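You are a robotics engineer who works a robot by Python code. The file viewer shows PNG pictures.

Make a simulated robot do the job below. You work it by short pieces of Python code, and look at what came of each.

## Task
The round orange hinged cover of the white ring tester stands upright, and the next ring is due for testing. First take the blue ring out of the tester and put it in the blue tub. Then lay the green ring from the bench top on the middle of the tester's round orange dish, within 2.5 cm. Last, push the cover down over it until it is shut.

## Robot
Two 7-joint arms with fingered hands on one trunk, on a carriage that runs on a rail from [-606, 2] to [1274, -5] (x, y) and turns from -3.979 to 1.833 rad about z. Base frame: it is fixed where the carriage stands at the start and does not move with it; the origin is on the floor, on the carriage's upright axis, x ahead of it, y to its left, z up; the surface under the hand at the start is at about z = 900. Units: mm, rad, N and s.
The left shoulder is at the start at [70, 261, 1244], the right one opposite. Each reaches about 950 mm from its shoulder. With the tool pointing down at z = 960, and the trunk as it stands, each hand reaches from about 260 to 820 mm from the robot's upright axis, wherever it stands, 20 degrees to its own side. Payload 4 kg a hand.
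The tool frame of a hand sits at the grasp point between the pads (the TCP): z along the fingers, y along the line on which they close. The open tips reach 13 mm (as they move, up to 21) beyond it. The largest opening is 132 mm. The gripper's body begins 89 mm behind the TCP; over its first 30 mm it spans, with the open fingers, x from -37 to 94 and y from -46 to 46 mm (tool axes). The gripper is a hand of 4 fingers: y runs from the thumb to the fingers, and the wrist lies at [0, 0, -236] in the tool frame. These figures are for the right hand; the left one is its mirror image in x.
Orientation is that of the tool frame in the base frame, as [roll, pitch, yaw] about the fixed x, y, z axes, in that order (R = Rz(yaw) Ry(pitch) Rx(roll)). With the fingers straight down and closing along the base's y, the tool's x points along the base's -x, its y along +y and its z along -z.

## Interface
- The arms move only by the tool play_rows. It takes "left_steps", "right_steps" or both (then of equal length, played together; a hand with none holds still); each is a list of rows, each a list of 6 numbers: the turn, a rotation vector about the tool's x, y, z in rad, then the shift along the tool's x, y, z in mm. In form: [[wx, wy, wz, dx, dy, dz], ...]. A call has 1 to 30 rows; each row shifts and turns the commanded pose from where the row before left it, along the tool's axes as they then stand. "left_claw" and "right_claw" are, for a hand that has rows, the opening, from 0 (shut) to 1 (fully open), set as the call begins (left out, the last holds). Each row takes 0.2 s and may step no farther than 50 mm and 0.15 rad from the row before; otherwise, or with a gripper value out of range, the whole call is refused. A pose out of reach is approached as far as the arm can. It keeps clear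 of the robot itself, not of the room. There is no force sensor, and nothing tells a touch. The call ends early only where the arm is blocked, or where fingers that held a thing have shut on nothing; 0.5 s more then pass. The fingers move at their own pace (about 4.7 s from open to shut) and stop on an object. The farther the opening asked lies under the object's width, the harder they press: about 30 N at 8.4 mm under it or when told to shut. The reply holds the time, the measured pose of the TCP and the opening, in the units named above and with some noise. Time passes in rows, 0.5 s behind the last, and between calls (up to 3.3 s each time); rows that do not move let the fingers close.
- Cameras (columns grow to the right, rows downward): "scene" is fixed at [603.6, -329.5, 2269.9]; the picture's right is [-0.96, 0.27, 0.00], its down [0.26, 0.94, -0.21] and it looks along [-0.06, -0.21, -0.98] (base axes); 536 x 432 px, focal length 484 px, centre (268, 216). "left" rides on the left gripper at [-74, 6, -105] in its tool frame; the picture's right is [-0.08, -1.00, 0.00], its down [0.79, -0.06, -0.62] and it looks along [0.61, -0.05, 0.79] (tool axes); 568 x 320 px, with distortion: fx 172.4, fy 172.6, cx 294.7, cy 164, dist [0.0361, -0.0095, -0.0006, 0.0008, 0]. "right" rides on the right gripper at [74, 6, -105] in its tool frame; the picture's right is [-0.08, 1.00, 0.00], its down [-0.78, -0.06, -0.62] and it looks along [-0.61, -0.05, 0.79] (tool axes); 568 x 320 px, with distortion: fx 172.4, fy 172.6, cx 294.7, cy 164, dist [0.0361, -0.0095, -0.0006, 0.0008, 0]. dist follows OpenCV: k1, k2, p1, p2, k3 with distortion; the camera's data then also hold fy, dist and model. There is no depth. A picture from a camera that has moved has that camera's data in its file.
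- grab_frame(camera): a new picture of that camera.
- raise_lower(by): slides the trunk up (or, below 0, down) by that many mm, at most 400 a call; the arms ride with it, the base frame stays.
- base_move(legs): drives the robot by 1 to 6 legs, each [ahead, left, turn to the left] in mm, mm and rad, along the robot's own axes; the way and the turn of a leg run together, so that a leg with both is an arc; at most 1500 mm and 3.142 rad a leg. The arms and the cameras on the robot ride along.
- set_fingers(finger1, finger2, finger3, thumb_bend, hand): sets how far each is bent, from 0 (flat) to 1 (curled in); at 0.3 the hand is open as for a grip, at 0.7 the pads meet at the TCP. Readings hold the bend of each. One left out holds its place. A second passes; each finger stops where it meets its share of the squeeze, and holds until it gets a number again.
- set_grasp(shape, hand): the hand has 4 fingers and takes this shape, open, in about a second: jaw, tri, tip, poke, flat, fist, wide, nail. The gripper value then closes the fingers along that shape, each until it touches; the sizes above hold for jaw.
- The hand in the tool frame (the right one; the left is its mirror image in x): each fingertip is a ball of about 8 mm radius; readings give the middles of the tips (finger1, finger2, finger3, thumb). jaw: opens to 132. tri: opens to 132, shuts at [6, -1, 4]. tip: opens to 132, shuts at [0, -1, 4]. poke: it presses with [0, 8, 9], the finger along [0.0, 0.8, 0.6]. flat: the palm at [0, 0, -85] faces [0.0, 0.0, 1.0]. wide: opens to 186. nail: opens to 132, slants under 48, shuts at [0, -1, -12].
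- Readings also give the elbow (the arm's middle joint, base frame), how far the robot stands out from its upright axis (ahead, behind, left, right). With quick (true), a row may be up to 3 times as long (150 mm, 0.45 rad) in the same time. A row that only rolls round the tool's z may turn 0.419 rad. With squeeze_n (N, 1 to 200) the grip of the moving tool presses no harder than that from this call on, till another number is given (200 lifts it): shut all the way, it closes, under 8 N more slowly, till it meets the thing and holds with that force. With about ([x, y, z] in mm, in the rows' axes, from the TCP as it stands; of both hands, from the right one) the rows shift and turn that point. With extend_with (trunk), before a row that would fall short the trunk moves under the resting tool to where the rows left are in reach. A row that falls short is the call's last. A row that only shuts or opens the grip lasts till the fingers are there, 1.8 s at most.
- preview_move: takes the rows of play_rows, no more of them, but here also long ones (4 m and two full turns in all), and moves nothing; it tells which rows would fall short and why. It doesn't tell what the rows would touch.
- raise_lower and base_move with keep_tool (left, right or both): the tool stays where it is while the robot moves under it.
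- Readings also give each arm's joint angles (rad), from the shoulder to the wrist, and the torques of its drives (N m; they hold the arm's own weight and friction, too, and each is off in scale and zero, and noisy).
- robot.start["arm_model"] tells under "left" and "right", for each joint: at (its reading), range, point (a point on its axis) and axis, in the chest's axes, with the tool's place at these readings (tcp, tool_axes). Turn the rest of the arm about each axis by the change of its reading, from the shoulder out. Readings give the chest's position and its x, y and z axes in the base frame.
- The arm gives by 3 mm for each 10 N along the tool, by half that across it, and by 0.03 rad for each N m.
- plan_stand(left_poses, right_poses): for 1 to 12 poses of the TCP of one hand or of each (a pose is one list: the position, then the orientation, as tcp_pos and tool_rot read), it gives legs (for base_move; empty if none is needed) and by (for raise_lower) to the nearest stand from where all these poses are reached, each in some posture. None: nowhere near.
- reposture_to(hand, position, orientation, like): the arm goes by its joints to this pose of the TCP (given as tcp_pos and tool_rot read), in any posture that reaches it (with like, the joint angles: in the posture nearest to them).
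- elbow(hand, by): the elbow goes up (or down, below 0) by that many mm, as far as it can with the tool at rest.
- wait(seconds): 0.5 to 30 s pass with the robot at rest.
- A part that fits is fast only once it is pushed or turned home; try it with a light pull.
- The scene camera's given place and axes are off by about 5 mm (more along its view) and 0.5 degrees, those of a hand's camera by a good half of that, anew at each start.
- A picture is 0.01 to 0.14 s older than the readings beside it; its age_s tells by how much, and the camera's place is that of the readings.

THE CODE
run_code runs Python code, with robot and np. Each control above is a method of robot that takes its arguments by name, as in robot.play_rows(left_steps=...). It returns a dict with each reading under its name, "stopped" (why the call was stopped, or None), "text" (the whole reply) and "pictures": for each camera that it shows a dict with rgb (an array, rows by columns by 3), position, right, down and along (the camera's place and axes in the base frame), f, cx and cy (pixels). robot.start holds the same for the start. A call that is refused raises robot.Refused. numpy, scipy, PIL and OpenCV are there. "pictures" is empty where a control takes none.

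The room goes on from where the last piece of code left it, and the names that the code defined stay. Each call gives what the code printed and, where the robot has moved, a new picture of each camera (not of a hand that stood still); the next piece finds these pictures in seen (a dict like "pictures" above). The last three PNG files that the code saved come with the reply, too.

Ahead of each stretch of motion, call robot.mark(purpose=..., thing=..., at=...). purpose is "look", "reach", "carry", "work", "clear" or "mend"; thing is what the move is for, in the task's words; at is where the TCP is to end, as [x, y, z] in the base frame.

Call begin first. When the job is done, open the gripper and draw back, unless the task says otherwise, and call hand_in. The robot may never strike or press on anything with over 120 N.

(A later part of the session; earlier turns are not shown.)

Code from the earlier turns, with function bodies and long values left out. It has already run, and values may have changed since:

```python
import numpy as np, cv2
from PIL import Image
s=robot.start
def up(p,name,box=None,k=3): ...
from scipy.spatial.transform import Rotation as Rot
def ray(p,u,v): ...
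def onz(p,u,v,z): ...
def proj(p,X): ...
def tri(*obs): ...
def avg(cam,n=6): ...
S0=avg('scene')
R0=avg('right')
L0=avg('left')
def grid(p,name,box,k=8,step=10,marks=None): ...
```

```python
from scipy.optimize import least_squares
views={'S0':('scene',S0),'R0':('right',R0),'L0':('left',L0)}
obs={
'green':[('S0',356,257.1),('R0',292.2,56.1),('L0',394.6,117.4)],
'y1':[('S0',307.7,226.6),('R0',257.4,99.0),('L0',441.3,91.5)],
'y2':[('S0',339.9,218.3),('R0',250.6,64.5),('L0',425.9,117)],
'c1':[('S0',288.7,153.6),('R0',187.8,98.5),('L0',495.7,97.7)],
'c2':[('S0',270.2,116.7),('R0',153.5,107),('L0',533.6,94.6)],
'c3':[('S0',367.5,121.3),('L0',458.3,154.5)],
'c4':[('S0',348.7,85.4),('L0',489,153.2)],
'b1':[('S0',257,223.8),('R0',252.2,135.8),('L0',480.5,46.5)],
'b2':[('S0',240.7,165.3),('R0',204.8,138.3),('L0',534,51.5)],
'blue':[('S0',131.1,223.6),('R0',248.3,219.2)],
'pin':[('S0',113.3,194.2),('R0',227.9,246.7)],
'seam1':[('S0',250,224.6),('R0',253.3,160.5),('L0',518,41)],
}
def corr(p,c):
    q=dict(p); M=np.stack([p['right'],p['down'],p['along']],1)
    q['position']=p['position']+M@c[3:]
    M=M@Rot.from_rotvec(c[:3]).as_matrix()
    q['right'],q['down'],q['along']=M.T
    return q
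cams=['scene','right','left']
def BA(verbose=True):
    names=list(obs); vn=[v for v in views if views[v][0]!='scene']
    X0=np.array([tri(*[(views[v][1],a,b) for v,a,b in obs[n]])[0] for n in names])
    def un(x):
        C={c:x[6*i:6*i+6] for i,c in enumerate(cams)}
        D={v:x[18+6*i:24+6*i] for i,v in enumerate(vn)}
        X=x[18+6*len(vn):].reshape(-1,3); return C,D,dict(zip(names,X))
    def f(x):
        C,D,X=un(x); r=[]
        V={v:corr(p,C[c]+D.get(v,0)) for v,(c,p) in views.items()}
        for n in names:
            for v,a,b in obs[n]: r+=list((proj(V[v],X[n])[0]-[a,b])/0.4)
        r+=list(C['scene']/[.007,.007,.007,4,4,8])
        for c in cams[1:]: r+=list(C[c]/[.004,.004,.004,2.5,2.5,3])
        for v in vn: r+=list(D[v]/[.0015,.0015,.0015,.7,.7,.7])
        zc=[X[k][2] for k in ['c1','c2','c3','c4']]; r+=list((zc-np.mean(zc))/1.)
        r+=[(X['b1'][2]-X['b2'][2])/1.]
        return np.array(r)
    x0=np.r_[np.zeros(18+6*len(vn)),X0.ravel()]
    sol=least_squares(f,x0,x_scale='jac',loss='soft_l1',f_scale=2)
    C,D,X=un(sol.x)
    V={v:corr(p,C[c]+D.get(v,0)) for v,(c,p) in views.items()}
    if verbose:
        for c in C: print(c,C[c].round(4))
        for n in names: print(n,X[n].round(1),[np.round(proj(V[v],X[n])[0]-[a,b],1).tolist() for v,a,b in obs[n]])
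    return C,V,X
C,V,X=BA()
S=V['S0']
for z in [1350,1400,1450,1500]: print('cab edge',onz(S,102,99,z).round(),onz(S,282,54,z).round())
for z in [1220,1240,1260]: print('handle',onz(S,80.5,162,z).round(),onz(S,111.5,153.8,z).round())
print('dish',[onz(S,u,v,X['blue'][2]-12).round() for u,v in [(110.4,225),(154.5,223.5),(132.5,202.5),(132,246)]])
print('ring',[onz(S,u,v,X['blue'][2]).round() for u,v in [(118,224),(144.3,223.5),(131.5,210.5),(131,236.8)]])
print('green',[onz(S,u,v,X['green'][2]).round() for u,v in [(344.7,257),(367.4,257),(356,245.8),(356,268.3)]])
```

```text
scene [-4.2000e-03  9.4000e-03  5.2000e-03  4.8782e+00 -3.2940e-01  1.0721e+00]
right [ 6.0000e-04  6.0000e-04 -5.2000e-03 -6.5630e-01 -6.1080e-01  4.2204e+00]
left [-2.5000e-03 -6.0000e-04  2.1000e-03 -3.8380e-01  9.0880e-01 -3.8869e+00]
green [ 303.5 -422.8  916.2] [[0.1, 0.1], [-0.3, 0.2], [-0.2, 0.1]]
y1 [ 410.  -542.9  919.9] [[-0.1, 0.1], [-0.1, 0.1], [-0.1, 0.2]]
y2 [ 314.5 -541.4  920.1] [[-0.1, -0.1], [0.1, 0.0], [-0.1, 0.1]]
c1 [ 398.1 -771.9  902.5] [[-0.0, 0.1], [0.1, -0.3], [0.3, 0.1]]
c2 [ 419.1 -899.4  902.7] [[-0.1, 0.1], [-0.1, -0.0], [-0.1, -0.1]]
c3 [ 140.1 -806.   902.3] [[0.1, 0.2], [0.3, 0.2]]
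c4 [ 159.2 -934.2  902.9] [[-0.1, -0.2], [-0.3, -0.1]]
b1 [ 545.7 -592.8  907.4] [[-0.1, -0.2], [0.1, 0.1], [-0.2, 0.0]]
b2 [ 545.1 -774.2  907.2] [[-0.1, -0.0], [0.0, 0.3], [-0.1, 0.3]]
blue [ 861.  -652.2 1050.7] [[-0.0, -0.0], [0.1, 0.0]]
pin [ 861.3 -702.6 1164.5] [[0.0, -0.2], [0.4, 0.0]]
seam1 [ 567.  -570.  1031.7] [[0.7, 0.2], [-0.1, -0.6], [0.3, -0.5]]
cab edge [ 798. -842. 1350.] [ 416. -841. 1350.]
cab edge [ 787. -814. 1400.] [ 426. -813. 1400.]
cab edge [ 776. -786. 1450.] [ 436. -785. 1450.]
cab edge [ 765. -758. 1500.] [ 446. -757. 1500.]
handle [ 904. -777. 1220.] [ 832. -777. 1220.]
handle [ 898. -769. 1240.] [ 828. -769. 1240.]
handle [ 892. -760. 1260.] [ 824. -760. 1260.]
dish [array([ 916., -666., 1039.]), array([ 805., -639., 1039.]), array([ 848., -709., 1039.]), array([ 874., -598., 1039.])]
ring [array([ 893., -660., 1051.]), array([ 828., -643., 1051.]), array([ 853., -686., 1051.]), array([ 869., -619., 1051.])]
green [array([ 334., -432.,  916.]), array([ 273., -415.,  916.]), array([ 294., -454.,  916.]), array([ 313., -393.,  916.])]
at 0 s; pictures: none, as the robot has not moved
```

```python
R_,L_=V['R0'],V['L0']
for u,v in [(2,298),(30,309),(60,319)]:
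    o,d=ray(R_,u,v); print([ (o+d*(y-o[1])/d[1]).round() for y in (-790,-815,-840)])
def circ(c,r,n=72):
    t=np.linspace(0,2*np.pi,n,endpoint=False); return np.array(c)+np.stack([r*np.cos(t),r*np.sin(t),0*t],1)
def fitcirc(pts,x0,z=None):
    def f(x):
        r=[]
        for p,uv in pts:
            P=proj(p,circ([x[0],x[1],x[2] if z is None else z],x[3],720))
            for q in uv:
                i=np.argmin(np.linalg.norm(P-q,axis=1)); t=P[(i+1)%720]-P[i-1]; t/=np.linalg.norm(t)
                e=np.array(q)-P[i]; r.append(t[0]*e[1]-t[1]*e[0])
        return r
    s=least_squares(f,x0,diff_step=1e-4); return s.x.round(1),np.round(s.fun,1)
rim=fitcirc([(S,[(376,205),(378,215),(384,221.7),(378,196),(386,189),(396,187.5),(405,191)]),
 (R_,[(215,2),(222,13),(231,20),(242,22.5),(252,19),(260,8)]),
 (L_,[(401,152),(408,147),(417,145),(424,147.5),(426.5,152),(423,159),(415,164.5)])],[180,-530,990,50])
print(rim)
base=fitcirc([(S,[(371.6,212),(374,220),(380,225.5)]),(L_,[(392.5,143),(398,138),(405,136),(410,136.5)])],[180,-530,900,45],z=900);print(base)
M=np.r_[circ(rim[0][:3],rim[0][3]),circ([*base[0][:2],900],base[0][3])]
grid(S,'a.png',(350,175,430,245),10,marks=proj(S,M))
grid(L_,'b.png',(370,120,440,180),10,marks=proj(L_,M))
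grid(S,'c.png',(15,160,90,225),10)
```

```text
[array([ 477., -790., 1418.]), array([ 492., -815., 1414.]), array([ 508., -840., 1410.])]
[array([ 516., -790., 1419.]), array([ 534., -815., 1414.]), array([ 552., -840., 1410.])]
[array([ 564., -790., 1419.]), array([ 585., -815., 1414.]), array([ 607., -840., 1410.])]
(array([ 173.5, -522.8,  986.9,   52.9]), array([-0.4,  0.3,  0.5, -0. , -0.1, -0.2, -0.4,  0.1,  0.6,  0.4, -0.2,
       -0.3, -0.3,  0.5,  0.4, -0.1, -0.8, -0. ,  0.3,  0.5]))
(array([ 170. , -524.6,  900. ,   48. ]), array([-0.1,  0. , -0.2,  0. ,  0.3,  0.1,  0.2]))
at 0 s; pictures: a.png, b.png, c.png
```

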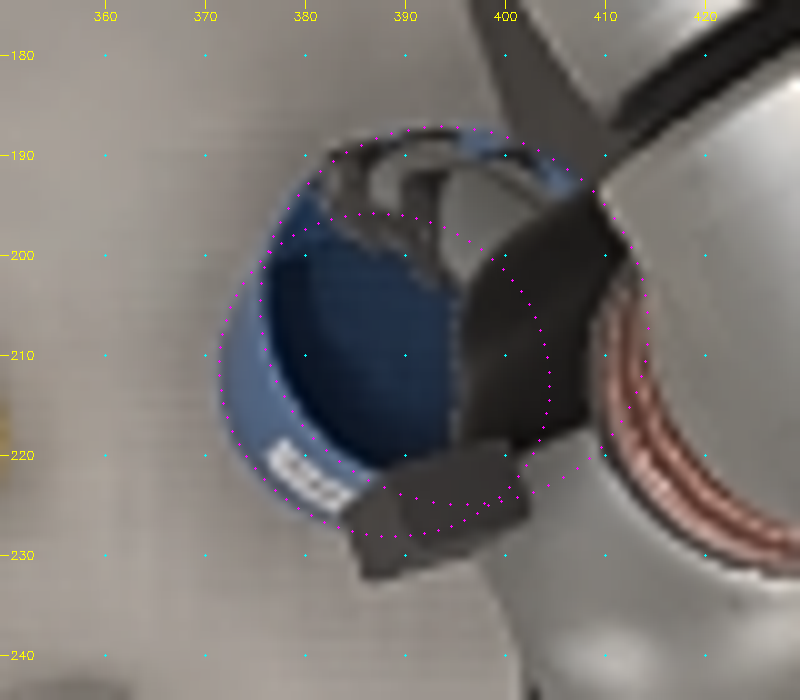

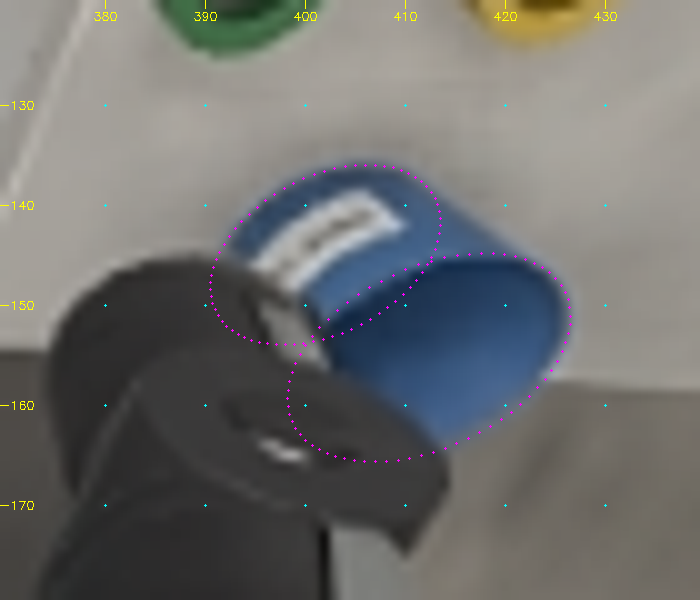

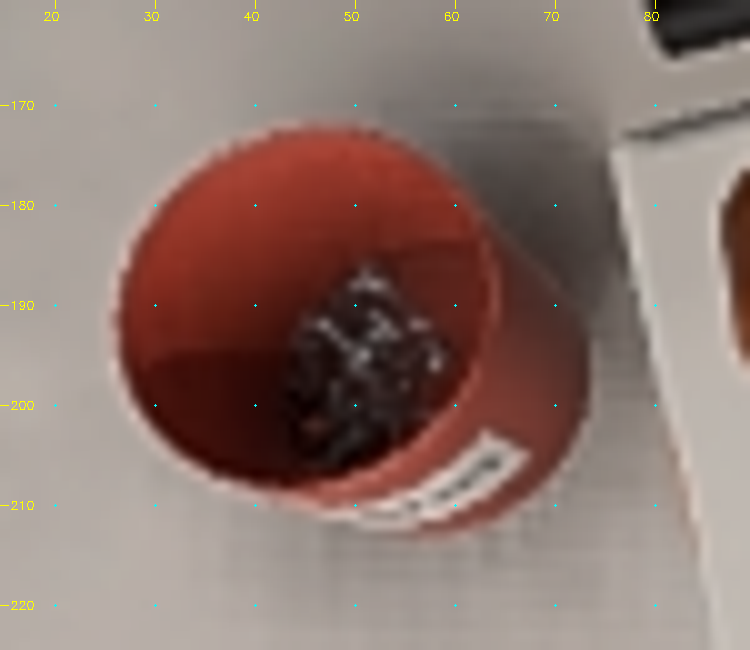

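```python
def bright(p,g=0.55):
    q=dict(p); q['rgb']=(255*(p['rgb']/255.)**g).astype(np.uint8); return q
grid(bright(L_),'a.png',(400,190,568,320),7)
grid(bright(R_),'b.png',(120,0,540,320),3,20)
grid(bright(S),'c.png',(370,80,536,432),4,20)
AM=s['arm_model']['right']
ax=np.array(AM['axis']);ax/=np.linalg.norm(ax,axis=1)[:,None];pt=np.array(AM['point']);q0=np.array(AM['at']);rng=np.array(AM['range'])
def fk(q):
    Rm=np.eye(3);t=np.zeros(3);P=[]
    for i in range(7):
        P.append(Rm@pt[i]+t)
        Ri=Rot.from_rotvec(ax[i]*(q[i]-q0[i])).as_matrix()
        t=t+Rm@(pt[i]-Ri@pt[i]);Rm=Rm@Ri
    return Rm@np.array(AM['tcp'])+t,Rm@np.array(AM['tool_axes']).T,np.array(P)
print(fk(np.zeros(7)))
```

```text
(array([  70.09405401, -325.91548688, -939.23472207]), array([[-6.19064342e-05,  1.00000002e+00,  1.21095947e-04],
       [ 1.00000002e+00,  6.18889080e-05,  6.21833985e-05],
       [ 6.21559031e-05,  1.21079797e-04, -1.00000000e+00]]), array([[  70.        , -188.        ,    0.        ],
       [  70.        , -261.1       ,    0.        ],
       [  70.05813196, -261.0680935 , -111.75475651],
       [ 101.37887076, -261.14236152, -372.54174968],
       [  70.07482924, -261.05328784, -478.2565975 ],
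       [  70.07688985, -325.85232782, -702.93471039],
       [  70.09020787, -325.84488599, -757.93470828]]))
at 0 s; pictures: a.png, b.png, c.png
```

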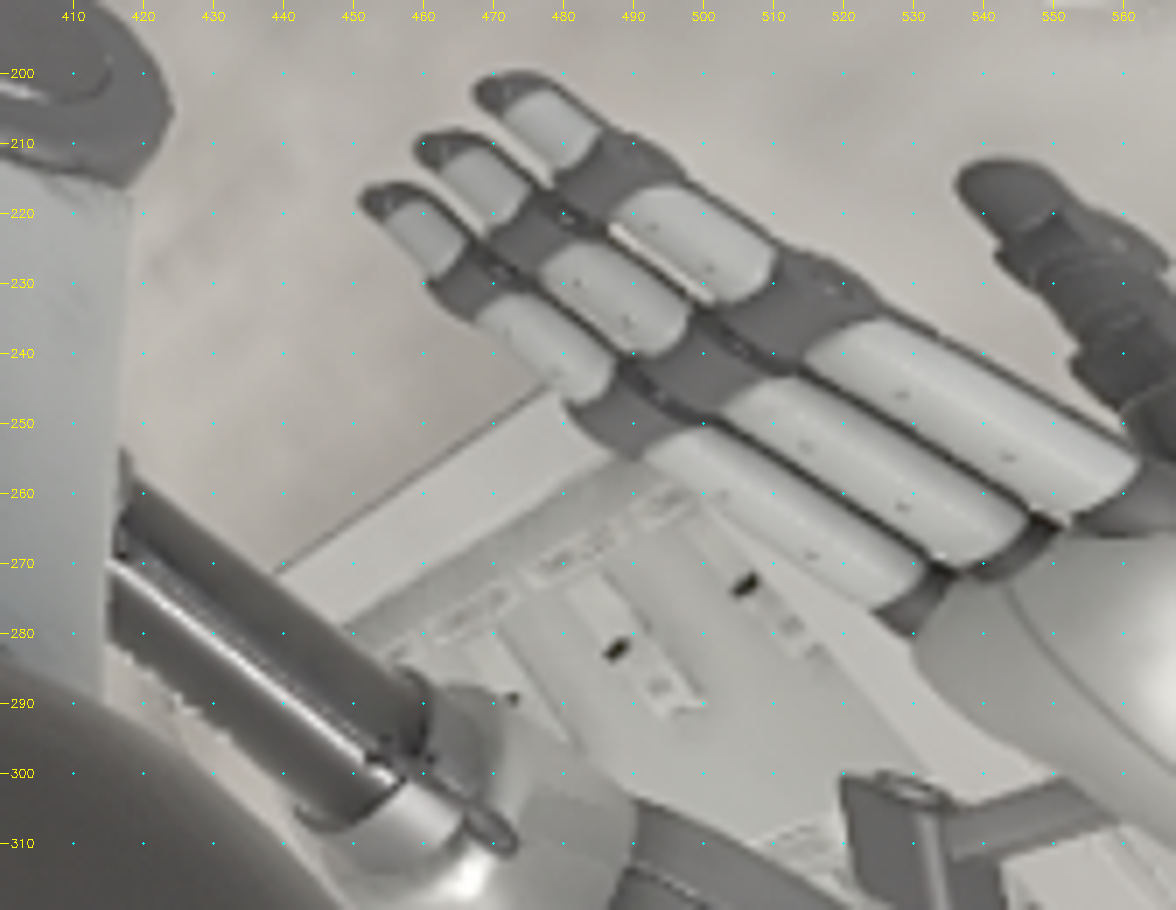

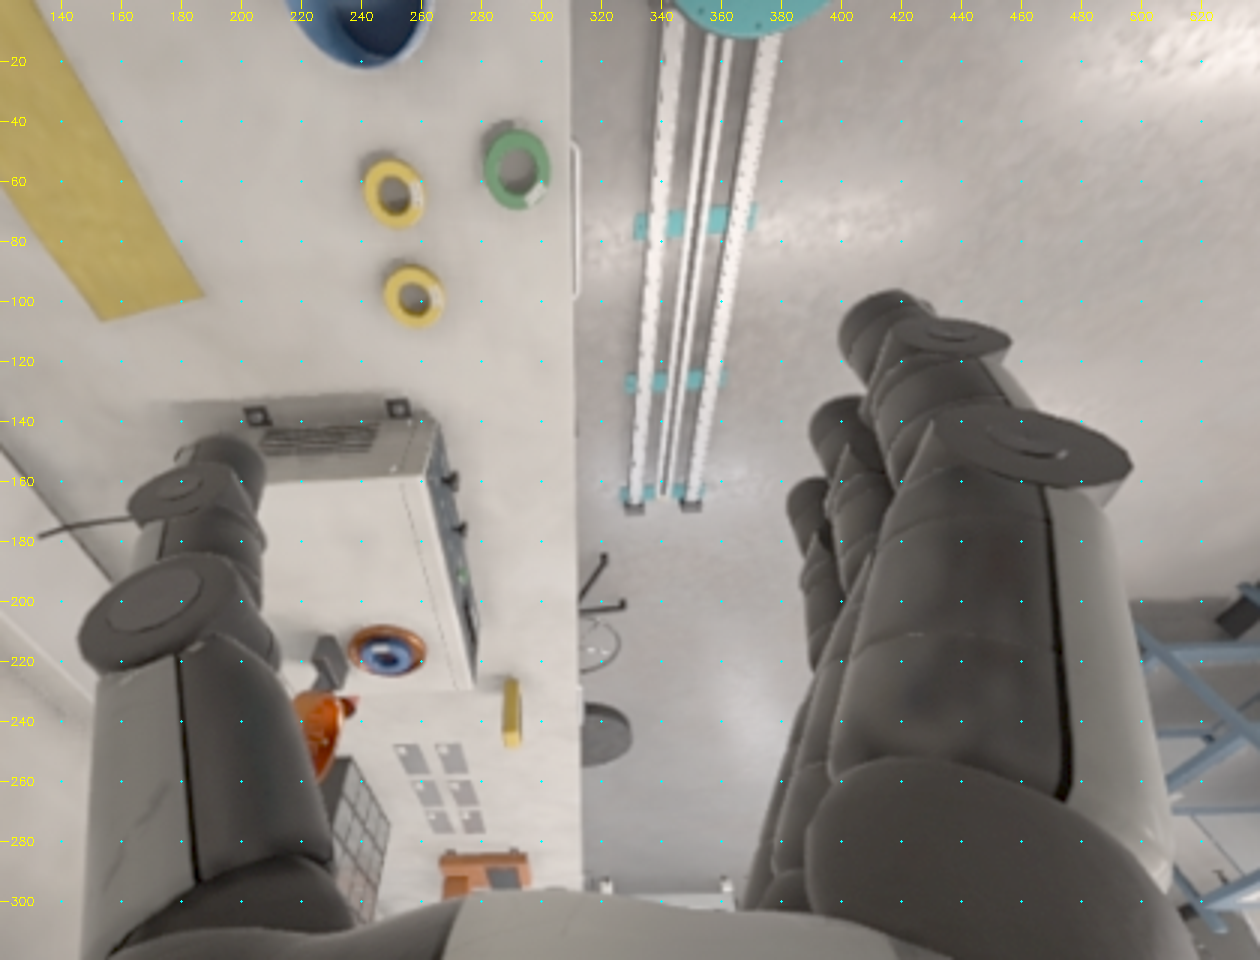

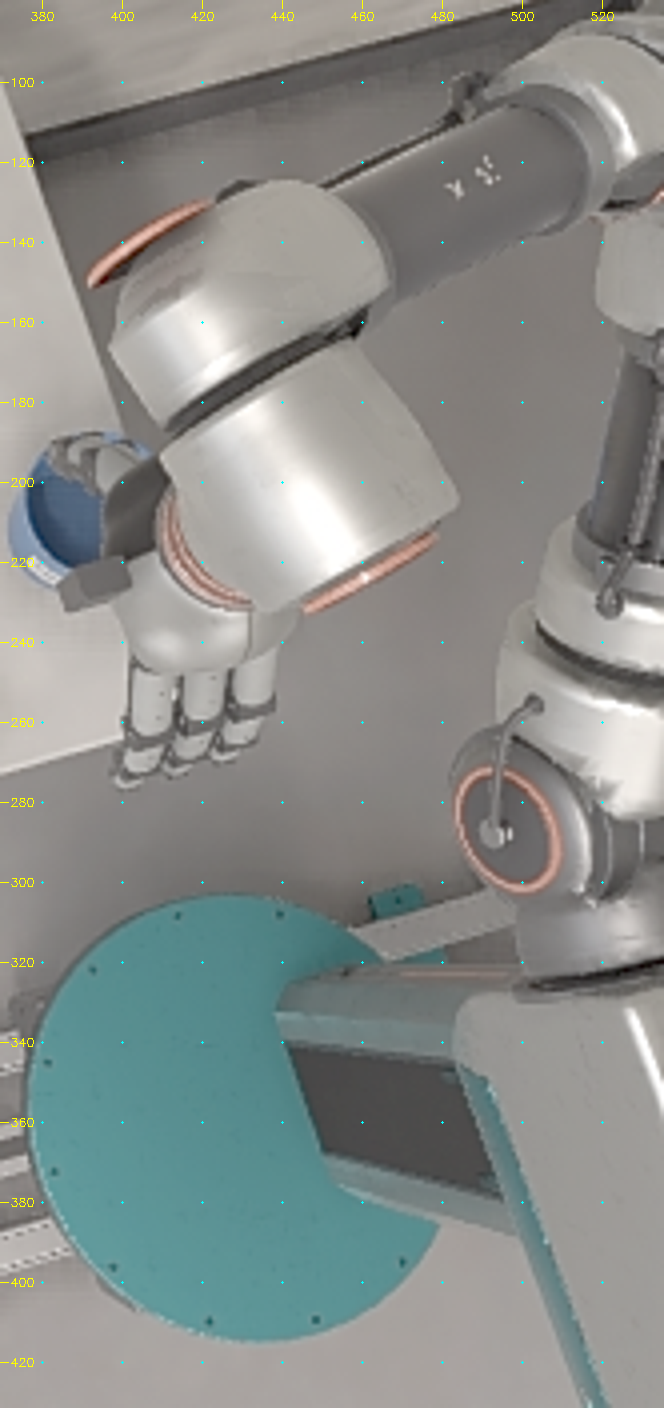

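```python
def toolR(r,h='right'): return Rot.from_euler('xyz',r[h+'_tool_rot']).as_matrix()
Rt=toolR(s);Pt=np.array(s['right_tcp_pos'])
def totool(p,Rt,Pt):
    q=dict(p);q['position']=Rt.T@(p['position']-Pt)
    for k in ['right','down','along']: q[k]=Rt.T@p[k]
    return q
for cam in (R0,R_):
  TC=totool(cam,Rt,Pt); print(TC['position'],TC['right'],TC['down'],TC['along'])
  print(proj(TC,[[23.3,74,5],[0,74,5],[-23.3,74,5],[0,-76,4]]).round(1))
  def onx(p,u,v,x):
    o,d=ray(p,u,v);return (o+d*(x-o[0])/d[0]).round(1)
  for n,u,v,x in [('dip',437,111,33),('pip',461,147,34),('mcp',455,305,35),('tdip',179,163,11),('tpip',172,198,12),('tmcp',190,325,13)]: print(n,onx(TC,u,v,x))
```

```text
[  74.40983158    5.3259353  -106.71729652] [-0.07700877  0.99704515  0.00121094] [-0.78391864 -0.0597509  -0.61798017] [-0.61611475 -0.04858755  0.78620789]
[[404.3 113.9]
 [394.3 144.1]
 [386.4 168.1]
 [199.1 157.3]]
dip [ 33.   77.5 -15.9]
pip [ 34.   64.2 -51. ]
mcp [ 35.   29.5 -97.7]
tdip [ 11.  -74.9 -17.5]
tpip [ 12.  -61.  -48.6]
tmcp [ 13.  -27.9 -96. ]
[  72.26328029    4.44577285 -102.84408324] [-0.07201899  0.99740958  0.00421676] [-0.78475335 -0.05400734 -0.61744964] [-0.61565545 -0.04782564  0.78661424]
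[[410.  113.7]
 [398.8 145. ]
 [390.  169.7]
 [196.7 157.5]]
dip [ 33.   73.6 -15.5]
pip [ 34.   60.7 -49.4]
mcp [ 35.   27.5 -94.2]
tdip [ 11.  -72.6 -17.3]
tpip [ 12.  -59.2 -47.1]
tmcp [ 13.  -27.2 -92.6]
at 0 s; pictures: none, as the robot has not moved
```

```python
def Rz(a): return Rot.from_euler('z',a).as_matrix()
def Rx(a): return Rot.from_euler('x',a).as_matrix()
def Ry(a): return Rot.from_euler('y',a).as_matrix()
D=np.diag([-1.,1,-1]); rad=np.radians
def ori(yaw,tilt=0): return Rx(-rad(tilt))@Rz(rad(yaw))@D   # tilt>0: wrist leans toward +y
print(ori(-90,30).round(2))
def ik(P,Rm,stand,qi,w=0.02):
    x0,h,z=stand; Pc=Rz(-h)@(np.array(P)-[x0,0,z]); Rc=Rz(-h)@Rm
    def f(q):
        p,r,_=fk(q); return np.r_[(p-Pc)/100,Rot.from_matrix(r@Rc.T).as_rotvec()*2,w*(q-qi)]
    so=least_squares(f,np.clip(qi,rng[:,0]+.06,rng[:,1]-.06),bounds=(rng[:,0]+.05,rng[:,1]-.05))
    J=(Rz(h)@fk(so.x)[2].T).T+[x0,0,z]
    return so.x,np.linalg.norm(so.fun[:3])*100,J
way=[([861,-620,1160],ori(-90,5)),([861,-652,1052],ori(-90,3)),([861,-620,1110],ori(-90,3)),([520,-580,1110],ori(-110)),([172,-523,1012],ori(-130)),([303,-423,922],ori(-120)),([520,-560,1110],ori(-110)),([861,-652,1052],ori(-90,3)),([811,-790,1270],ori(-90,45)),([811,-580,1110],ori(-90,35))]
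for stand in [(760,rad(-60),1244),(800,rad(-70),1244),(760,rad(-60),1400)]:
    q=q0.copy();print(stand)
    for P,Rm in way:
        q,e,J=ik(P,Rm,stand,q);print(P,q.round(2),round(e,1),'elbow',J[3].round())
def pose(P,Rm): return list(map(float,P))+list(map(float,Rot.from_matrix(Rm).as_euler('xyz')))
print(robot.plan_stand(right_poses=[pose(*w) for w in way])['text'])
```

```text
[[-0.    1.    0.  ]
 [ 0.87  0.   -0.5 ]
 [-0.5  -0.   -0.87]]
(760, np.float64(-1.0471975511965976), 1244)
[861, -620, 1160] [-0.99  2.52  1.09  1.47 -1.18  1.48  2.82] 0.1 elbow [ 536. -527. 1406.]
[861, -652, 1052] [-1.1   2.52  0.93  1.45 -1.19  1.25  2.74] 4.5 elbow [ 543. -542. 1370.]
[861, -620, 1110] [-1.04  2.52  1.02  1.49 -1.18  1.39  2.81] 0.0 elbow [ 540. -534. 1390.]
[520, -580, 1110] [-0.89  1.56  1.19  1.91 -1.48  1.86  2.78] 0.0 elbow [ 259. -400. 1250.]
[172, -523, 1012] [-1.1   0.95  1.52  1.49 -1.88  1.88  2.05] 0.0 elbow [ 206. -205. 1157.]
[303, -423, 922] [-1.08  0.64  1.29  2.06 -1.91  1.77  2.2 ] 0.0 elbow [ 234. -102. 1103.]
[520, -560, 1110] [-1.02  1.52  1.34  1.97 -1.47  1.87  2.82] 0.0 elbow [ 253. -391. 1245.]
[861, -652, 1052] [-1.1   2.52  0.93  1.45 -1.19  1.25  2.74] 4.5 elbow [ 543. -542. 1370.]
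[811, -790, 1270] [-0.73  2.52  0.86  1.42 -1.64  1.22  2.79] 0.0 elbow [ 510. -486. 1465.]
[811, -580, 1110] [-0.6   2.52  0.61  1.96 -1.37  1.    2.95] 22.9 elbow [ 491. -464. 1488.]
(800, np.float64(-1.2217304763960306), 1244)
[861, -620, 1160] [-1.1   2.52  1.27  1.51 -1.26  1.43  2.75] 20.5 elbow [ 495. -493. 1380.]
[861, -652, 1052] [-1.1   2.52  0.97  1.53 -1.19  1.1   2.66] 32.7 elbow [ 493. -496. 1372.]
[861, -620, 1110] [-1.1   2.52  1.14  1.54 -1.22  1.3   2.74] 22.5 elbow [ 494. -494. 1376.]
[520, -580, 1110] [-0.93  1.78  1.12  1.78 -1.41  1.71  2.67] 0.0 elbow [ 273. -364. 1295.]
[172, -523, 1012] [-1.1   1.22  1.36  1.35 -1.78  1.76  2.05] 0.0 elbow [ 211. -198. 1193.]
[303, -423, 922] [-1.1   0.93  1.15  1.95 -1.84  1.64  2.23] 0.0 elbow [ 223. -101. 1142.]
[520, -560, 1110] [-1.04  1.73  1.26  1.85 -1.43  1.75  2.71] 0.0 elbow [ 266. -356. 1282.]
[861, -652, 1052] [-1.1   2.52  0.97  1.53 -1.19  1.1   2.66] 32.7 elbow [ 493. -496. 1372.]
[811, -790, 1270] [-1.1   2.52  1.46  1.37 -1.92  1.4   2.64] 5.8 elbow [ 495. -491. 1386.]
[811, -580, 1110] [-1.1   2.43  1.29  1.91 -1.71  1.42  2.95] 19.4 elbow [ 464. -487. 1373.]
(760, np.float64(-1.0471975511965976), 1400)
[861, -620, 1160] [-1.1   2.52  0.85  1.6  -1.26  1.1   2.88] 7.7 elbow [ 542. -543. 1524.]
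[861, -652, 1052] [-1.1   2.52  0.53  1.62 -1.13  0.67  2.72] 45.1 elbow [ 536. -545. 1517.]
[861, -620, 1110] [-1.1   2.52  0.71  1.63 -1.21  0.91  2.84] 19.9 elbow [ 540. -544. 1521.]
[520, -580, 1110] [-0.3   2.14 -0.36  1.96 -1.18  0.78  2.65] 0.0 elbow [ 334. -424. 1574.]
[172, -523, 1012] [ 0.38  1.98 -1.65  1.48 -0.6   0.58  1.71] 0.0 elbow [ 239. -327. 1511.]
[303, -423, 922] [-0.17  1.9  -1.4   1.91 -0.67 -0.02  1.77] 0.0 elbow [ 266. -391. 1489.]
[520, -560, 1110] [-0.46  2.52 -0.61  2.11 -0.55  0.34  2.14] 0.0 elbow [ 444. -440. 1650.]
[861, -652, 1052] [-1.1   2.52  0.53  1.62 -1.13  0.67  2.72] 45.1 elbow [ 536. -545. 1517.]
[811, -790, 1270] [-1.1   2.38  1.1   1.57 -1.98  1.24  2.95] 3.2 elbow [ 497. -538. 1518.]
[811, -580, 1110] [-1.1   2.39  0.83  1.87 -1.67  1.02  2.95] 33.5 elbow [ 495. -540. 1511.]
legs: [[378.7, -1.4, 0.0]]
by: 0.0
at 0 s; pictures: scene
```

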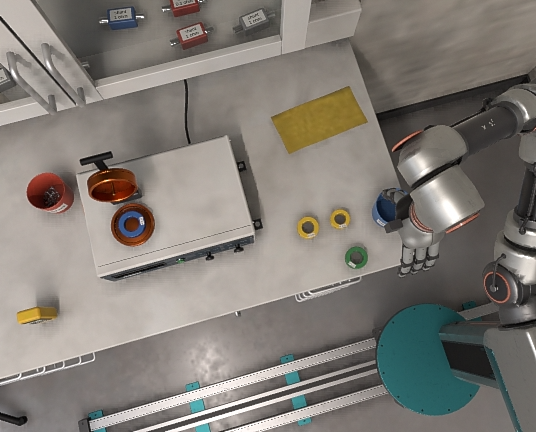

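```python
from scipy.spatial.transform import Slerp
def sim(way,stand,q=None,P=None,Rm=None):
    q=q0.copy() if q is None else np.array(q)
    p,r,_=fk(q);P=Rz(stand[1])@p+[stand[0],0,stand[2]];Rm=Rz(stand[1])@r
    for P1,R1 in way:
        sl=Slerp([0,1],Rot.from_matrix([Rm,R1]));em=0
        for t in np.linspace(0,1,9)[1:]:
            qi=q-0.15*((q-rng.mean(1))/(np.ptp(rng,axis=1)/2))**5
            q,e,J=ik(P+(np.array(P1)-P)*t,sl(t).as_matrix(),stand,qi);em=max(e,em)
        P,Rm=np.array(P1,float),R1
        print(P1,q.round(2),round(em,1),'elbow',J[3].round())
way=[([861,-620,1160],ori(-90,5)),([861,-652,1052],ori(-90,3)),([861,-620,1110],ori(-90,3)),([520,-630,1110],ori(-130)),([172,-523,1012],ori(-160)),([303,-423,922],ori(-160)),([520,-620,1110],ori(-130)),([861,-652,1052],ori(-90,3)),([811,-790,1270],ori(-90,45)),([811,-580,1110],ori(-90,25))]
for stand in [(420,0,1244),(500,0,1244),(600,rad(-25),1244)]:
    print(stand);sim(way,stand)
```

```text
(420, 0, 1244)
[861, -620, 1160] [-0.09  2.28 -0.33  1.5  -0.89  1.26  2.89] 0.0 elbow [ 541. -551. 1475.]
[861, -652, 1052] [-0.26  2.2  -0.43  1.48 -0.83  1.03  2.79] 0.0 elbow [ 571. -571. 1437.]
[861, -620, 1110] [-0.2   2.35 -0.48  1.56 -0.7   1.05  2.78] 0.0 elbow [ 567. -535. 1487.]
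[520, -630, 1110] [ 0.83  2.52 -1.39  1.82 -0.94  1.32  2.95] 26.8 elbow [ 284. -504. 1439.]
[172, -523, 1012] [-0.54  1.76 -2.52  2.29  1.5   1.4   0.61] 56.4 elbow [ 495. -631. 1301.]
[303, -423, 922] [-0.07  1.89 -2.52  2.46  1.51  1.    0.54] 40.8 elbow [ 472. -620. 1346.]
[520, -620, 1110] [-1.1   2.52 -1.95  2.26  1.16  1.62  0.91] 57.5 elbow [ 739. -503. 1383.]
[861, -652, 1052] [-0.35  2.37 -0.58  1.53 -0.53  0.88  2.61] 76.9 elbow [ 603. -534. 1473.]
[811, -790, 1270] [-0.02  2.52 -0.55  1.47 -1.33  1.04  2.95] 0.0 elbow [ 522. -493. 1536.]
[811, -580, 1110] [-0.09  2.52 -0.55  1.86 -0.94  0.88  2.95] 14.6 elbow [ 542. -493. 1533.]
(500, 0, 1244)
[861, -620, 1160] [ 0.25  2.27 -0.57  1.7  -0.99  1.28  2.91] 0.0 elbow [ 540. -556. 1472.]
[861, -652, 1052] [ 0.1   2.19 -0.72  1.67 -0.97  1.02  2.82] 0.0 elbow [ 573. -577. 1444.]
[861, -620, 1110] [ 0.09  2.37 -0.7   1.75 -0.81  1.02  2.78] 0.0 elbow [ 572. -536. 1497.]
[520, -630, 1110] [ 1.57  2.52 -1.3   1.77 -1.46  1.96  2.95] 36.1 elbow [ 286. -504. 1251.]
[172, -523, 1012] [-0.79  1.41 -2.44  2.06  1.63  1.71  0.63] 78.7 elbow [ 498. -626. 1206.]
[303, -423, 922] [-0.71  1.59 -2.09  2.46  1.74  1.36  0.33] 15.3 elbow [ 545. -634. 1238.]
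[520, -620, 1110] [-1.1   2.52 -2.02  2.36  1.18  1.47  0.8 ] 22.6 elbow [ 818. -502. 1385.]
[861, -652, 1052] [-0.08  2.35 -0.79  1.71 -0.68  0.83  2.63] 64.9 elbow [ 612. -541. 1488.]
[811, -790, 1270] [ 0.26  2.52 -0.68  1.65 -1.46  1.07  2.94] 0.0 elbow [ 519. -495. 1531.]
[811, -580, 1110] [ 0.19  2.52 -0.74  2.04 -1.07  0.89  2.95] 15.4 elbow [ 539. -497. 1533.]
(600, np.float64(-0.4363323129985824), 1244)
[861, -620, 1160] [-0.29  2.46 -0.03  1.7  -0.8   1.13  2.81] 0.0 elbow [ 556. -528. 1511.]
[861, -652, 1052] [-0.51  2.38 -0.06  1.66 -0.84  0.94  2.77] 0.0 elbow [ 587. -567. 1463.]
[861, -620, 1110] [-0.37  2.45 -0.07  1.73 -0.78  1.01  2.79] 0.0 elbow [ 572. -539. 1499.]
[520, -630, 1110] [ 0.66  2.52 -1.16  2.03 -0.99  1.11  2.94] 0.0 elbow [ 301. -415. 1477.]
[172, -523, 1012] [ 0.16  2.45 -2.41  2.05  0.71  0.59  1.08] 62.5 elbow [ 385. -468. 1510.]
[303, -423, 922] [ 0.52  2.52 -2.41  2.31 -0.97 -0.02  2.68] 8.5 elbow [ 305. -410. 1484.]
[520, -620, 1110] [ 0.7   2.52 -1.16  2.05 -1.01  1.14  2.95] 41.3 elbow [ 294. -412. 1470.]
[861, -652, 1052] [-0.5   2.43 -0.12  1.68 -0.76  0.89  2.72] 0.0 elbow [ 596. -558. 1474.]
[811, -790, 1270] [-0.12  2.52 -0.12  1.63 -1.41  1.05  2.95] 0.3 elbow [ 521. -496. 1538.]
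[811, -580, 1110] [-0.15  2.52 -0.18  2.04 -1.05  0.86  2.95] 16.6 elbow [ 526. -500. 1535.]
at 0 s; pictures: none, as the robot has not moved
```

```python
def rel(P0,R0_,P1,R1):
    return list(map(float,Rot.from_matrix(R0_.T@R1).as_rotvec()))+list(map(float,R0_.T@(np.array(P1)-P0)))
def prev_stand(way,stand):
    x0,h,z=stand;P,Rm=Pt.copy(),Rt.copy();rows=[]
    for P1,R1 in way:
        P1=Rz(-h)@(np.array(P1)-[x0,0,z])+[0,0,1244];R1=Rz(-h)@R1
        rows.append(rel(P,Rm,P1,R1));P,Rm=P1,R1
    return robot.preview_move(right_steps=rows)
def mkway(y1,y2,y3):
    return [([861,-620,1160],ori(y1,5)),([861,-652,1052],ori(y1,3)),([861,-620,1110],ori(y1,3)),([520,-630,1110],ori((y1+y2)/2)),([172,-523,1012],ori(y2)),([303,-423,922],ori(y3)),([520,-620,1110],ori((y1+y3)/2)),([861,-652,1052],ori(y1,3)),([830,-650,1280],ori(y1,35)),([811,-790,1270],ori(y1,45)),([811,-580,1110],ori(y1,25))]
for stand in [(760,rad(-45),1244),(760,rad(-60),1244),(850,rad(-60),1244),(850,rad(-90),1244)]:
  for ys in [(-90,-150,-150),(90,20,20)]:
    r=prev_stand(mkway(*ys),stand);print(stand,ys,r['text'],'\n')
print(r.keys())
```

```text
(760, np.float64(-0.7853981633974483), 1244) (-90, -150, -150) right hand would fall short: row 11 (row 11: joint 2, 7 at its end (1 is at the shoulder); short by 121.0 mm and 0.157 rad; another posture of the arm reaches the last pose; with extend_with the robot looks for a place from which the rows are in reach)
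right fingertips at the last pose, as now bent (base frame): [[486.0, -310.0, 1096.0], [500.0, -324.0, 1106.0], [515.0, -339.0, 1116.0], [395.0, -430.0, 1107.0]] 

(760, np.float64(-0.7853981633974483), 1244) (90, 20, 20) right hand would fall short: row 5, 7 (row 5: joint 1, 6 at its end (1 is at the shoulder); short by 365.0 mm and 0.593 rad; another posture of the arm reaches the last pose; with extend_with the robot looks for a place from which the rows are in reach)
right fingertips at the last pose, as now bent (base frame): [[410.0, -444.0, 1116.0], [396.0, -429.0, 1106.0], [381.0, -414.0, 1096.0], [501.0, -323.0, 1107.0]] 

(760, np.float64(-1.0471975511965976), 1244) (-90, -150, -150) right hand would fall short: row 11 (row 11: joint 1, 7 at its end (1 is at the shoulder); short by 100.0 mm and 0.14 rad; another posture of the arm reaches the last pose; with extend_with the robot looks for a place from which the rows are in reach)
right fingertips at the last pose, as now bent (base frame): [[549.0, -174.0, 1096.0], [567.0, -184.0, 1106.0], [585.0, -194.0, 1116.0], [492.0, -313.0, 1107.0]] 

(760, np.float64(-1.0471975511965976), 1244) (90, 20, 20) every row is in reach
right fingertips at the last pose, as now bent (base frame): [[511.0, -323.0, 1116.0], [493.0, -312.0, 1106.0], [475.0, -302.0, 1096.0], [567.0, -183.0, 1107.0]] 

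(850, np.float64(-1.0471975511965976), 1244) (-90, -150, -150) every row is in reach
right fingertips at the last pose, as now bent (base frame): [[504.0, -252.0, 1096.0], [522.0, -262.0, 1106.0], [540.0, -272.0, 1116.0], [447.0, -391.0, 1107.0]] 

(850, np.float64(-1.0471975511965976), 1244) (90, 20, 20) every row is in reach
right fingertips at the last pose, as now bent (base frame): [[466.0, -401.0, 1116.0], [448.0, -390.0, 1106.0], [430.0, -380.0, 1096.0], [522.0, -261.0, 1107.0]] 

(850, np.float64(-1.5707963267948966), 1244) (-90, -150, -150) right hand would fall short: row 1, 2, 3, 4, 8, 9, 10, 11 (row 1: joint 2 at its end (1 is at the shoulder); short by 207.0 mm and 0.035 rad; another posture of the arm reaches the last pose; with extend_with the robot looks for a place from which the rows are in reach)
right fingertips at the last pose, as now bent (base frame): [[562.0, 34.0, 1096.0], [582.0, 34.0, 1106.0], [603.0, 34.0, 1115.0], [582.0, -115.0, 1107.0]] 

(850, np.float64(-1.5707963267948966), 1244) (90, 20, 20) right hand would fall short: row 1, 2, 3, 4, 5, 6, 7, 8, 9, 10, 11 (row 1: joint 2, 7 at its end (1 is at the shoulder); short by 379.0 mm and 2.094 rad; another posture of the arm reaches the last pose; with extend_with the robot looks for a place from which the rows are in reach)
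right fingertips at the last pose, as now bent (base frame): [[603.0, -114.0, 1116.0], [582.0, -114.0, 1106.0], [562.0, -114.0, 1096.0], [582.0, 35.0, 1106.0]] 

dict_keys(['stopped', 'text', 'right hand would fall short', 'right fingertips at the last pose, as now bent (base frame)', 'pictures'])
at 0 s; pictures: scene
```

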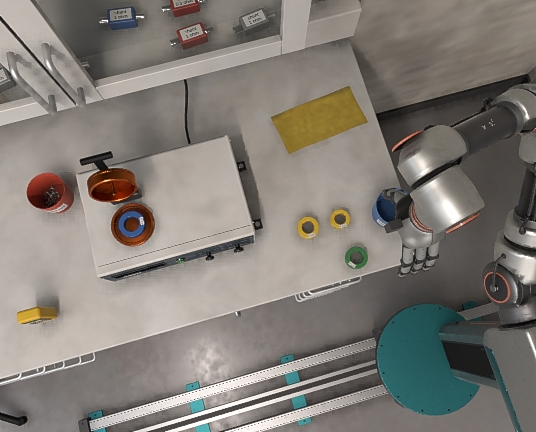

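```python
for z in (1244,1144):
  for x0 in (780,830,880):
    out=[]
    for h in (-45,-52,-60,-67):
        r=prev_stand(mkway(-90,-150,-150),(x0,rad(h),z));out.append(str(r.get('right hand would fall short','ok'))[:38])
    print(z,x0,out)
for st in [(840,rad(-55),1244)]:
    sim(mkway(-90,-150,-150),st)
```

```text
1244 780 ['row 11 (row 11: joint 2, 7 at its end ', 'row 11 (row 11: joint 6, 7 at its end ', 'row 11 (row 11: joint 1, 7 at its end ', 'row 1, 2, 3, 8, 9, 11 (row 1: joint 1,']
1244 830 ['row 11 (row 11: joint 2, 7 at its end ', 'row 11 (row 11: joint 2, 7 at its end ', 'ok', 'row 11 (row 11: joint 2, 7 at its end ']
1244 880 ['ok', 'ok', 'ok', 'ok']
1144 780 ['row 6, 7 (row 6: joint 2, 6 at its end', 'row 6 (row 6: joint 2, 6 at its end (1', 'ok', 'row 1, 2, 3, 5 (row 1: joint 2 at its ']
1144 830 ['row 6, 7 (row 6: joint 2, 6 at its end', 'row 6 (row 6: joint 2, 6 at its end (1', 'ok', 'ok']
1144 880 ['row 7, 8, 9, 10, 11 (row 7: joint 1, 2', 'row 7, 8, 9, 10, 11 (row 7: joint 1, 2', 'ok', 'ok']
[861, -620, 1160] [-0.43  2.52  0.26  1.75 -0.82  1.11  2.56] 0.0 elbow [ 582. -456. 1510.]
[861, -652, 1052] [-0.69  2.46  0.29  1.69 -0.93  0.97  2.57] 0.0 elbow [ 601. -511. 1452.]
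[861, -620, 1110] [-0.55  2.45  0.32  1.77 -0.92  1.08  2.62] 0.0 elbow [ 580. -486. 1478.]
[520, -630, 1110] [ 0.37  2.2  -0.75  1.75 -1.01  1.23  2.43] 0.0 elbow [ 380. -343. 1441.]
[172, -523, 1012] [ 0.85  2.25 -1.73  1.22 -0.83  1.1   1.98] 0.0 elbow [ 321. -254. 1378.]
[303, -423, 922] [ 0.75  2.39 -1.91  1.85 -0.98  0.61  2.27] 0.0 elbow [ 337. -220. 1420.]
[520, -620, 1110] [ 0.26  2.34 -0.81  1.8  -0.85  1.08  2.33] 0.0 elbow [ 411. -337. 1484.]
[861, -652, 1052] [-0.66  2.52  0.21  1.7  -0.85  0.92  2.52] 0.0 elbow [ 614. -503. 1466.]
[830, -650, 1280] [-0.13  2.52  0.31  1.88 -1.23  1.12  2.81] 0.0 elbow [ 533. -384. 1545.]
[811, -790, 1270] [-0.35  2.39  0.37  1.63 -1.53  1.04  2.74] 0.0 elbow [ 535. -448. 1498.]
[811, -580, 1110] [-0.24  2.52  0.11  2.16 -1.27  0.81  2.95] 6.5 elbow [ 549. -415. 1532.]
at 0 s; pictures: scene
```

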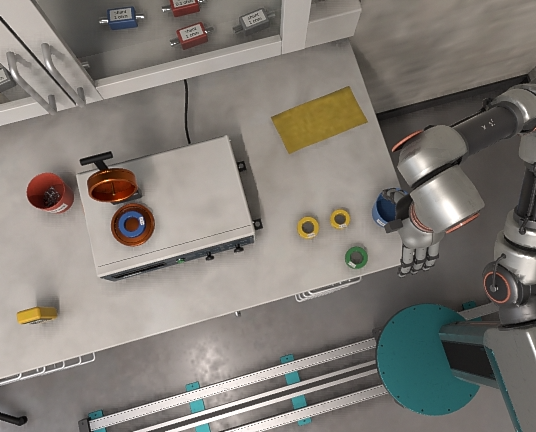

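```python
print(robot.plan_stand(left_poses=[pose([1300,-650,1000],ori(-90))],right_poses=[pose([600,-650,1000],ori(-90))])['text'])
print(robot.plan_stand(left_poses=[pose([1000,-750,1000],ori(-90))])['text'])
```

```text
legs: [[903.7, -3.4, 0.0], [0.0, 0.0, -1.571]]
by: 0.0
legs: [[678.7, -2.6, 0.0], [0.0, 0.0, -1.571]]
by: 0.0
at 0 s; pictures: scene
```

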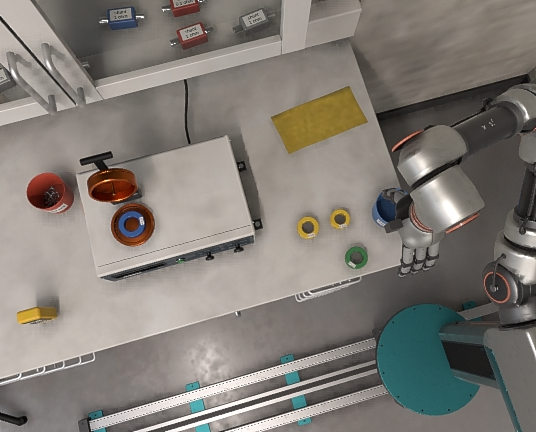

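```python
robot.mark(purpose="reach",thing="blue ring",at=[861,-652,1052])
r=robot.base_move(legs=[[870,-3.2,0],[0,0,-0.96]])
def show(r):
    print('stopped',r['stopped'],'t',r['time_s'])
    for k in r:
        if k.startswith('right') or k.startswith('robot') or k.startswith('chest p'): print(k,r[k])
show(r)
```

```text
stopped None t 7.2
right_tcp_pos [717.7, -496.3, 1380.2]
right_tool_rot [-3.141, -0.001, 2.18]
right_finger_gap 132.2
right_shape jaw
right_bend [0.3, 0.3, 0.3, 0.3]
right_fingertips [[23.3, 73.8, 5.1], [0.1, 74.1, 5.8], [-23.5, 74.4, 5.6], [-0.3, -75.0, 3.8]]
right_joint angles [0.302, 2.32, 0.161, 1.737, -0.737, 1.868, 1.813]
right_joint torques [3.86, 16.18, 7.05, -4.39, 0.65, 0.1, -0.02]
right_elbow [455.1, -322.6, 1501.5]
robot x, y, heading [881.6, -6.2, -0.967]
chest position [879.6, -3.6, 1243.8]
at 7 s; pictures: scene, right, left
```

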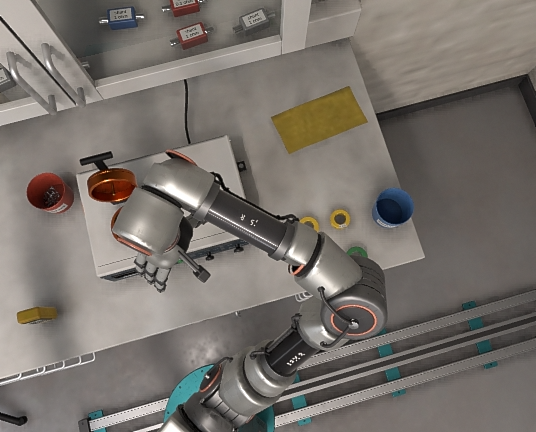

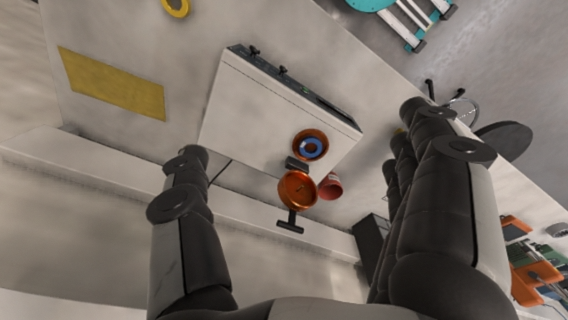

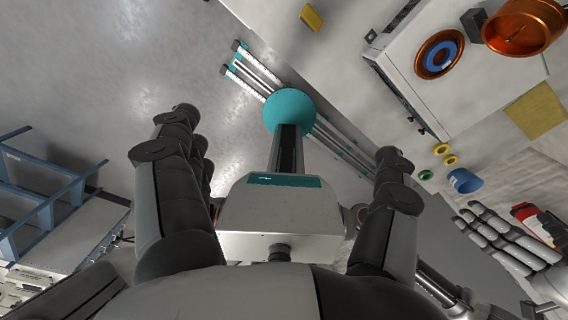

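```python
r1=r
S1=avg('scene');R1=avg('right');L1=avg('left')
grid(bright(R1,.7),'a.png',(265,115,370,240),9)
grid(bright(L1,.7),'b.png',(400,0,568,150),7)
grid(bright(S1,.7),'c.png',(360,175,430,240),12)
```

```text
at 7 s; pictures: a.png, b.png, c.png
```

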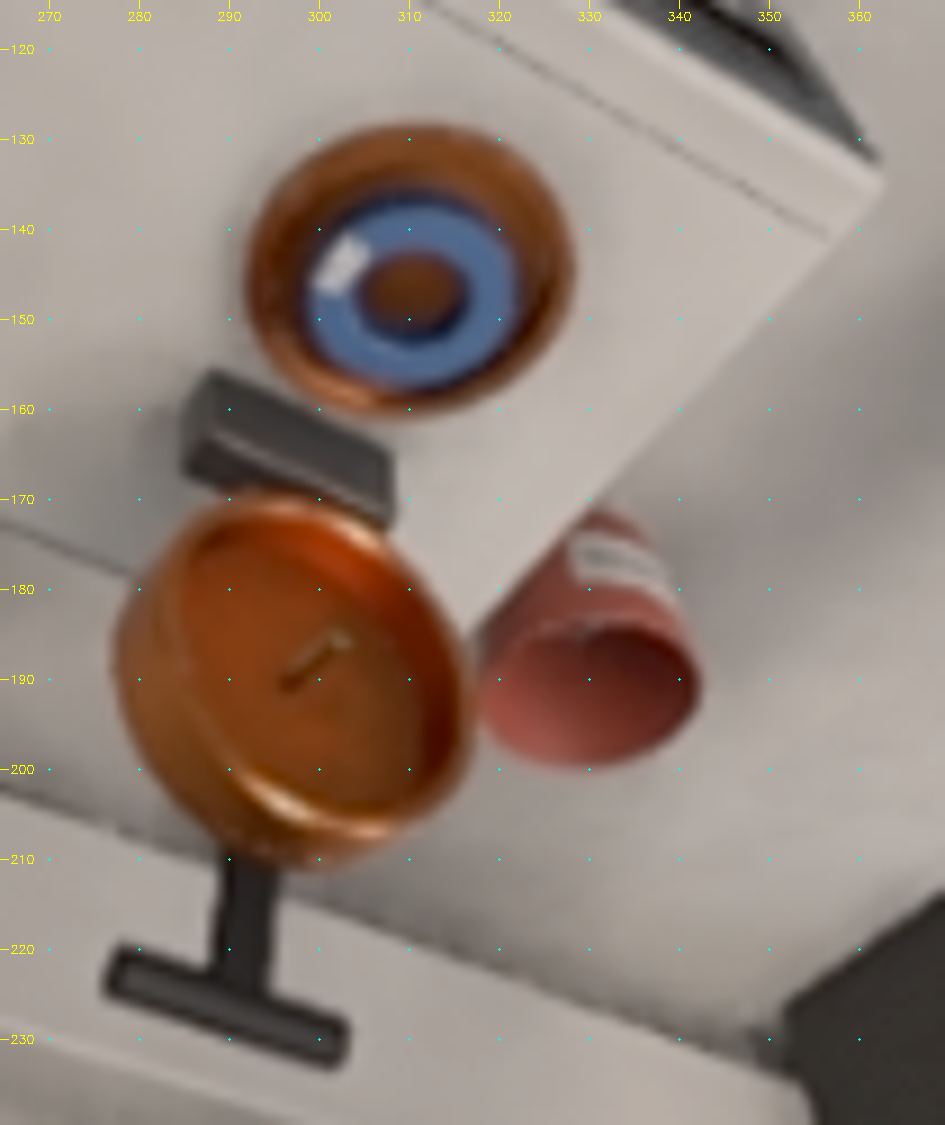

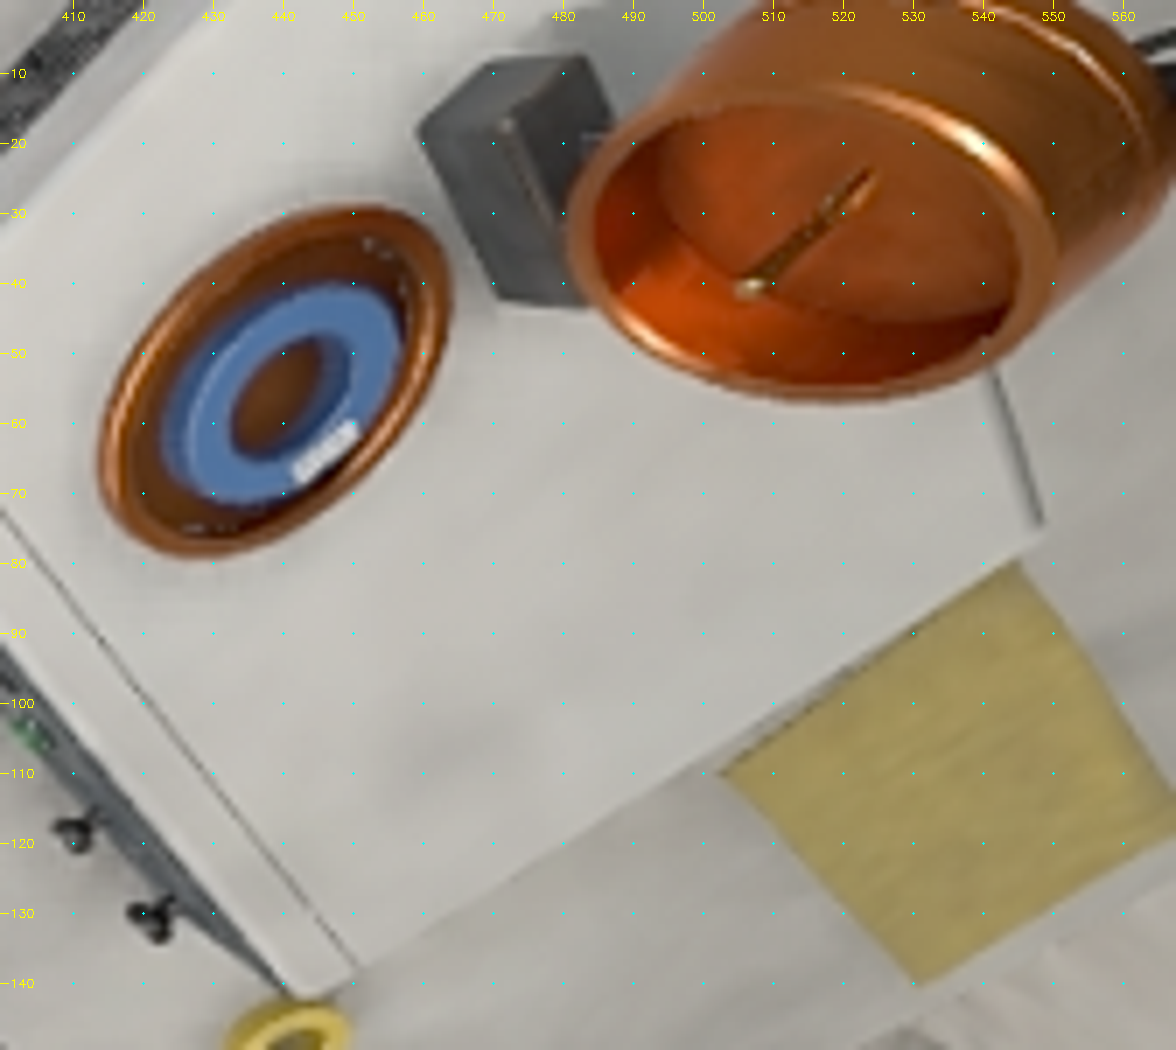

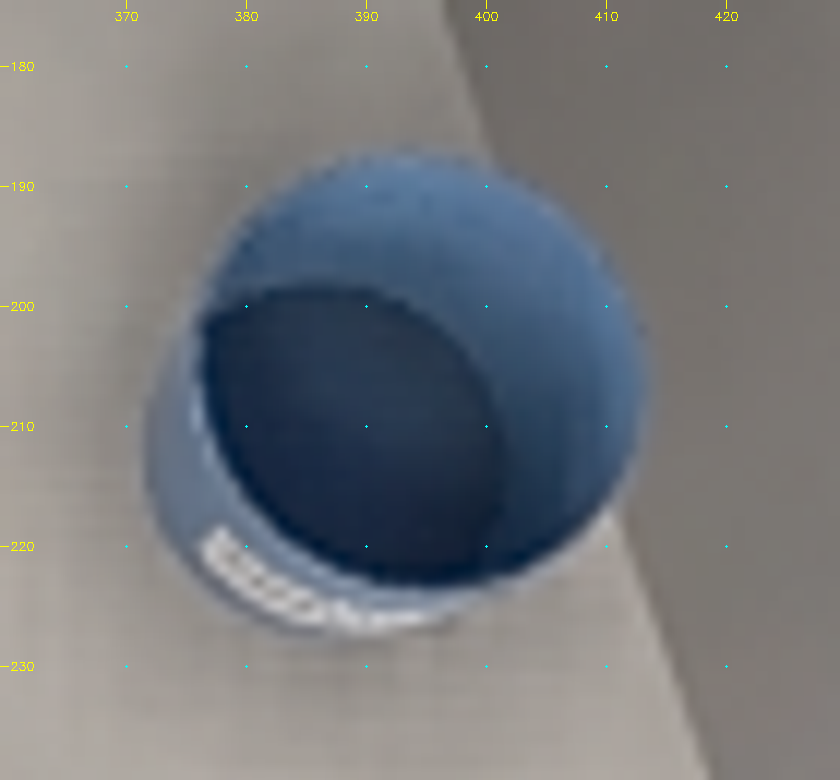

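```python
grid(bright(R1,.7),'a.png',(45,0,260,160),6)
grid(bright(L1,.7),'b.png',(405,120,500,200),10)
grid(bright(S0,.8),'c.png',(70,230,270,290),7)
```

```text
at 7 s; pictures: a.png, b.png, c.png
```

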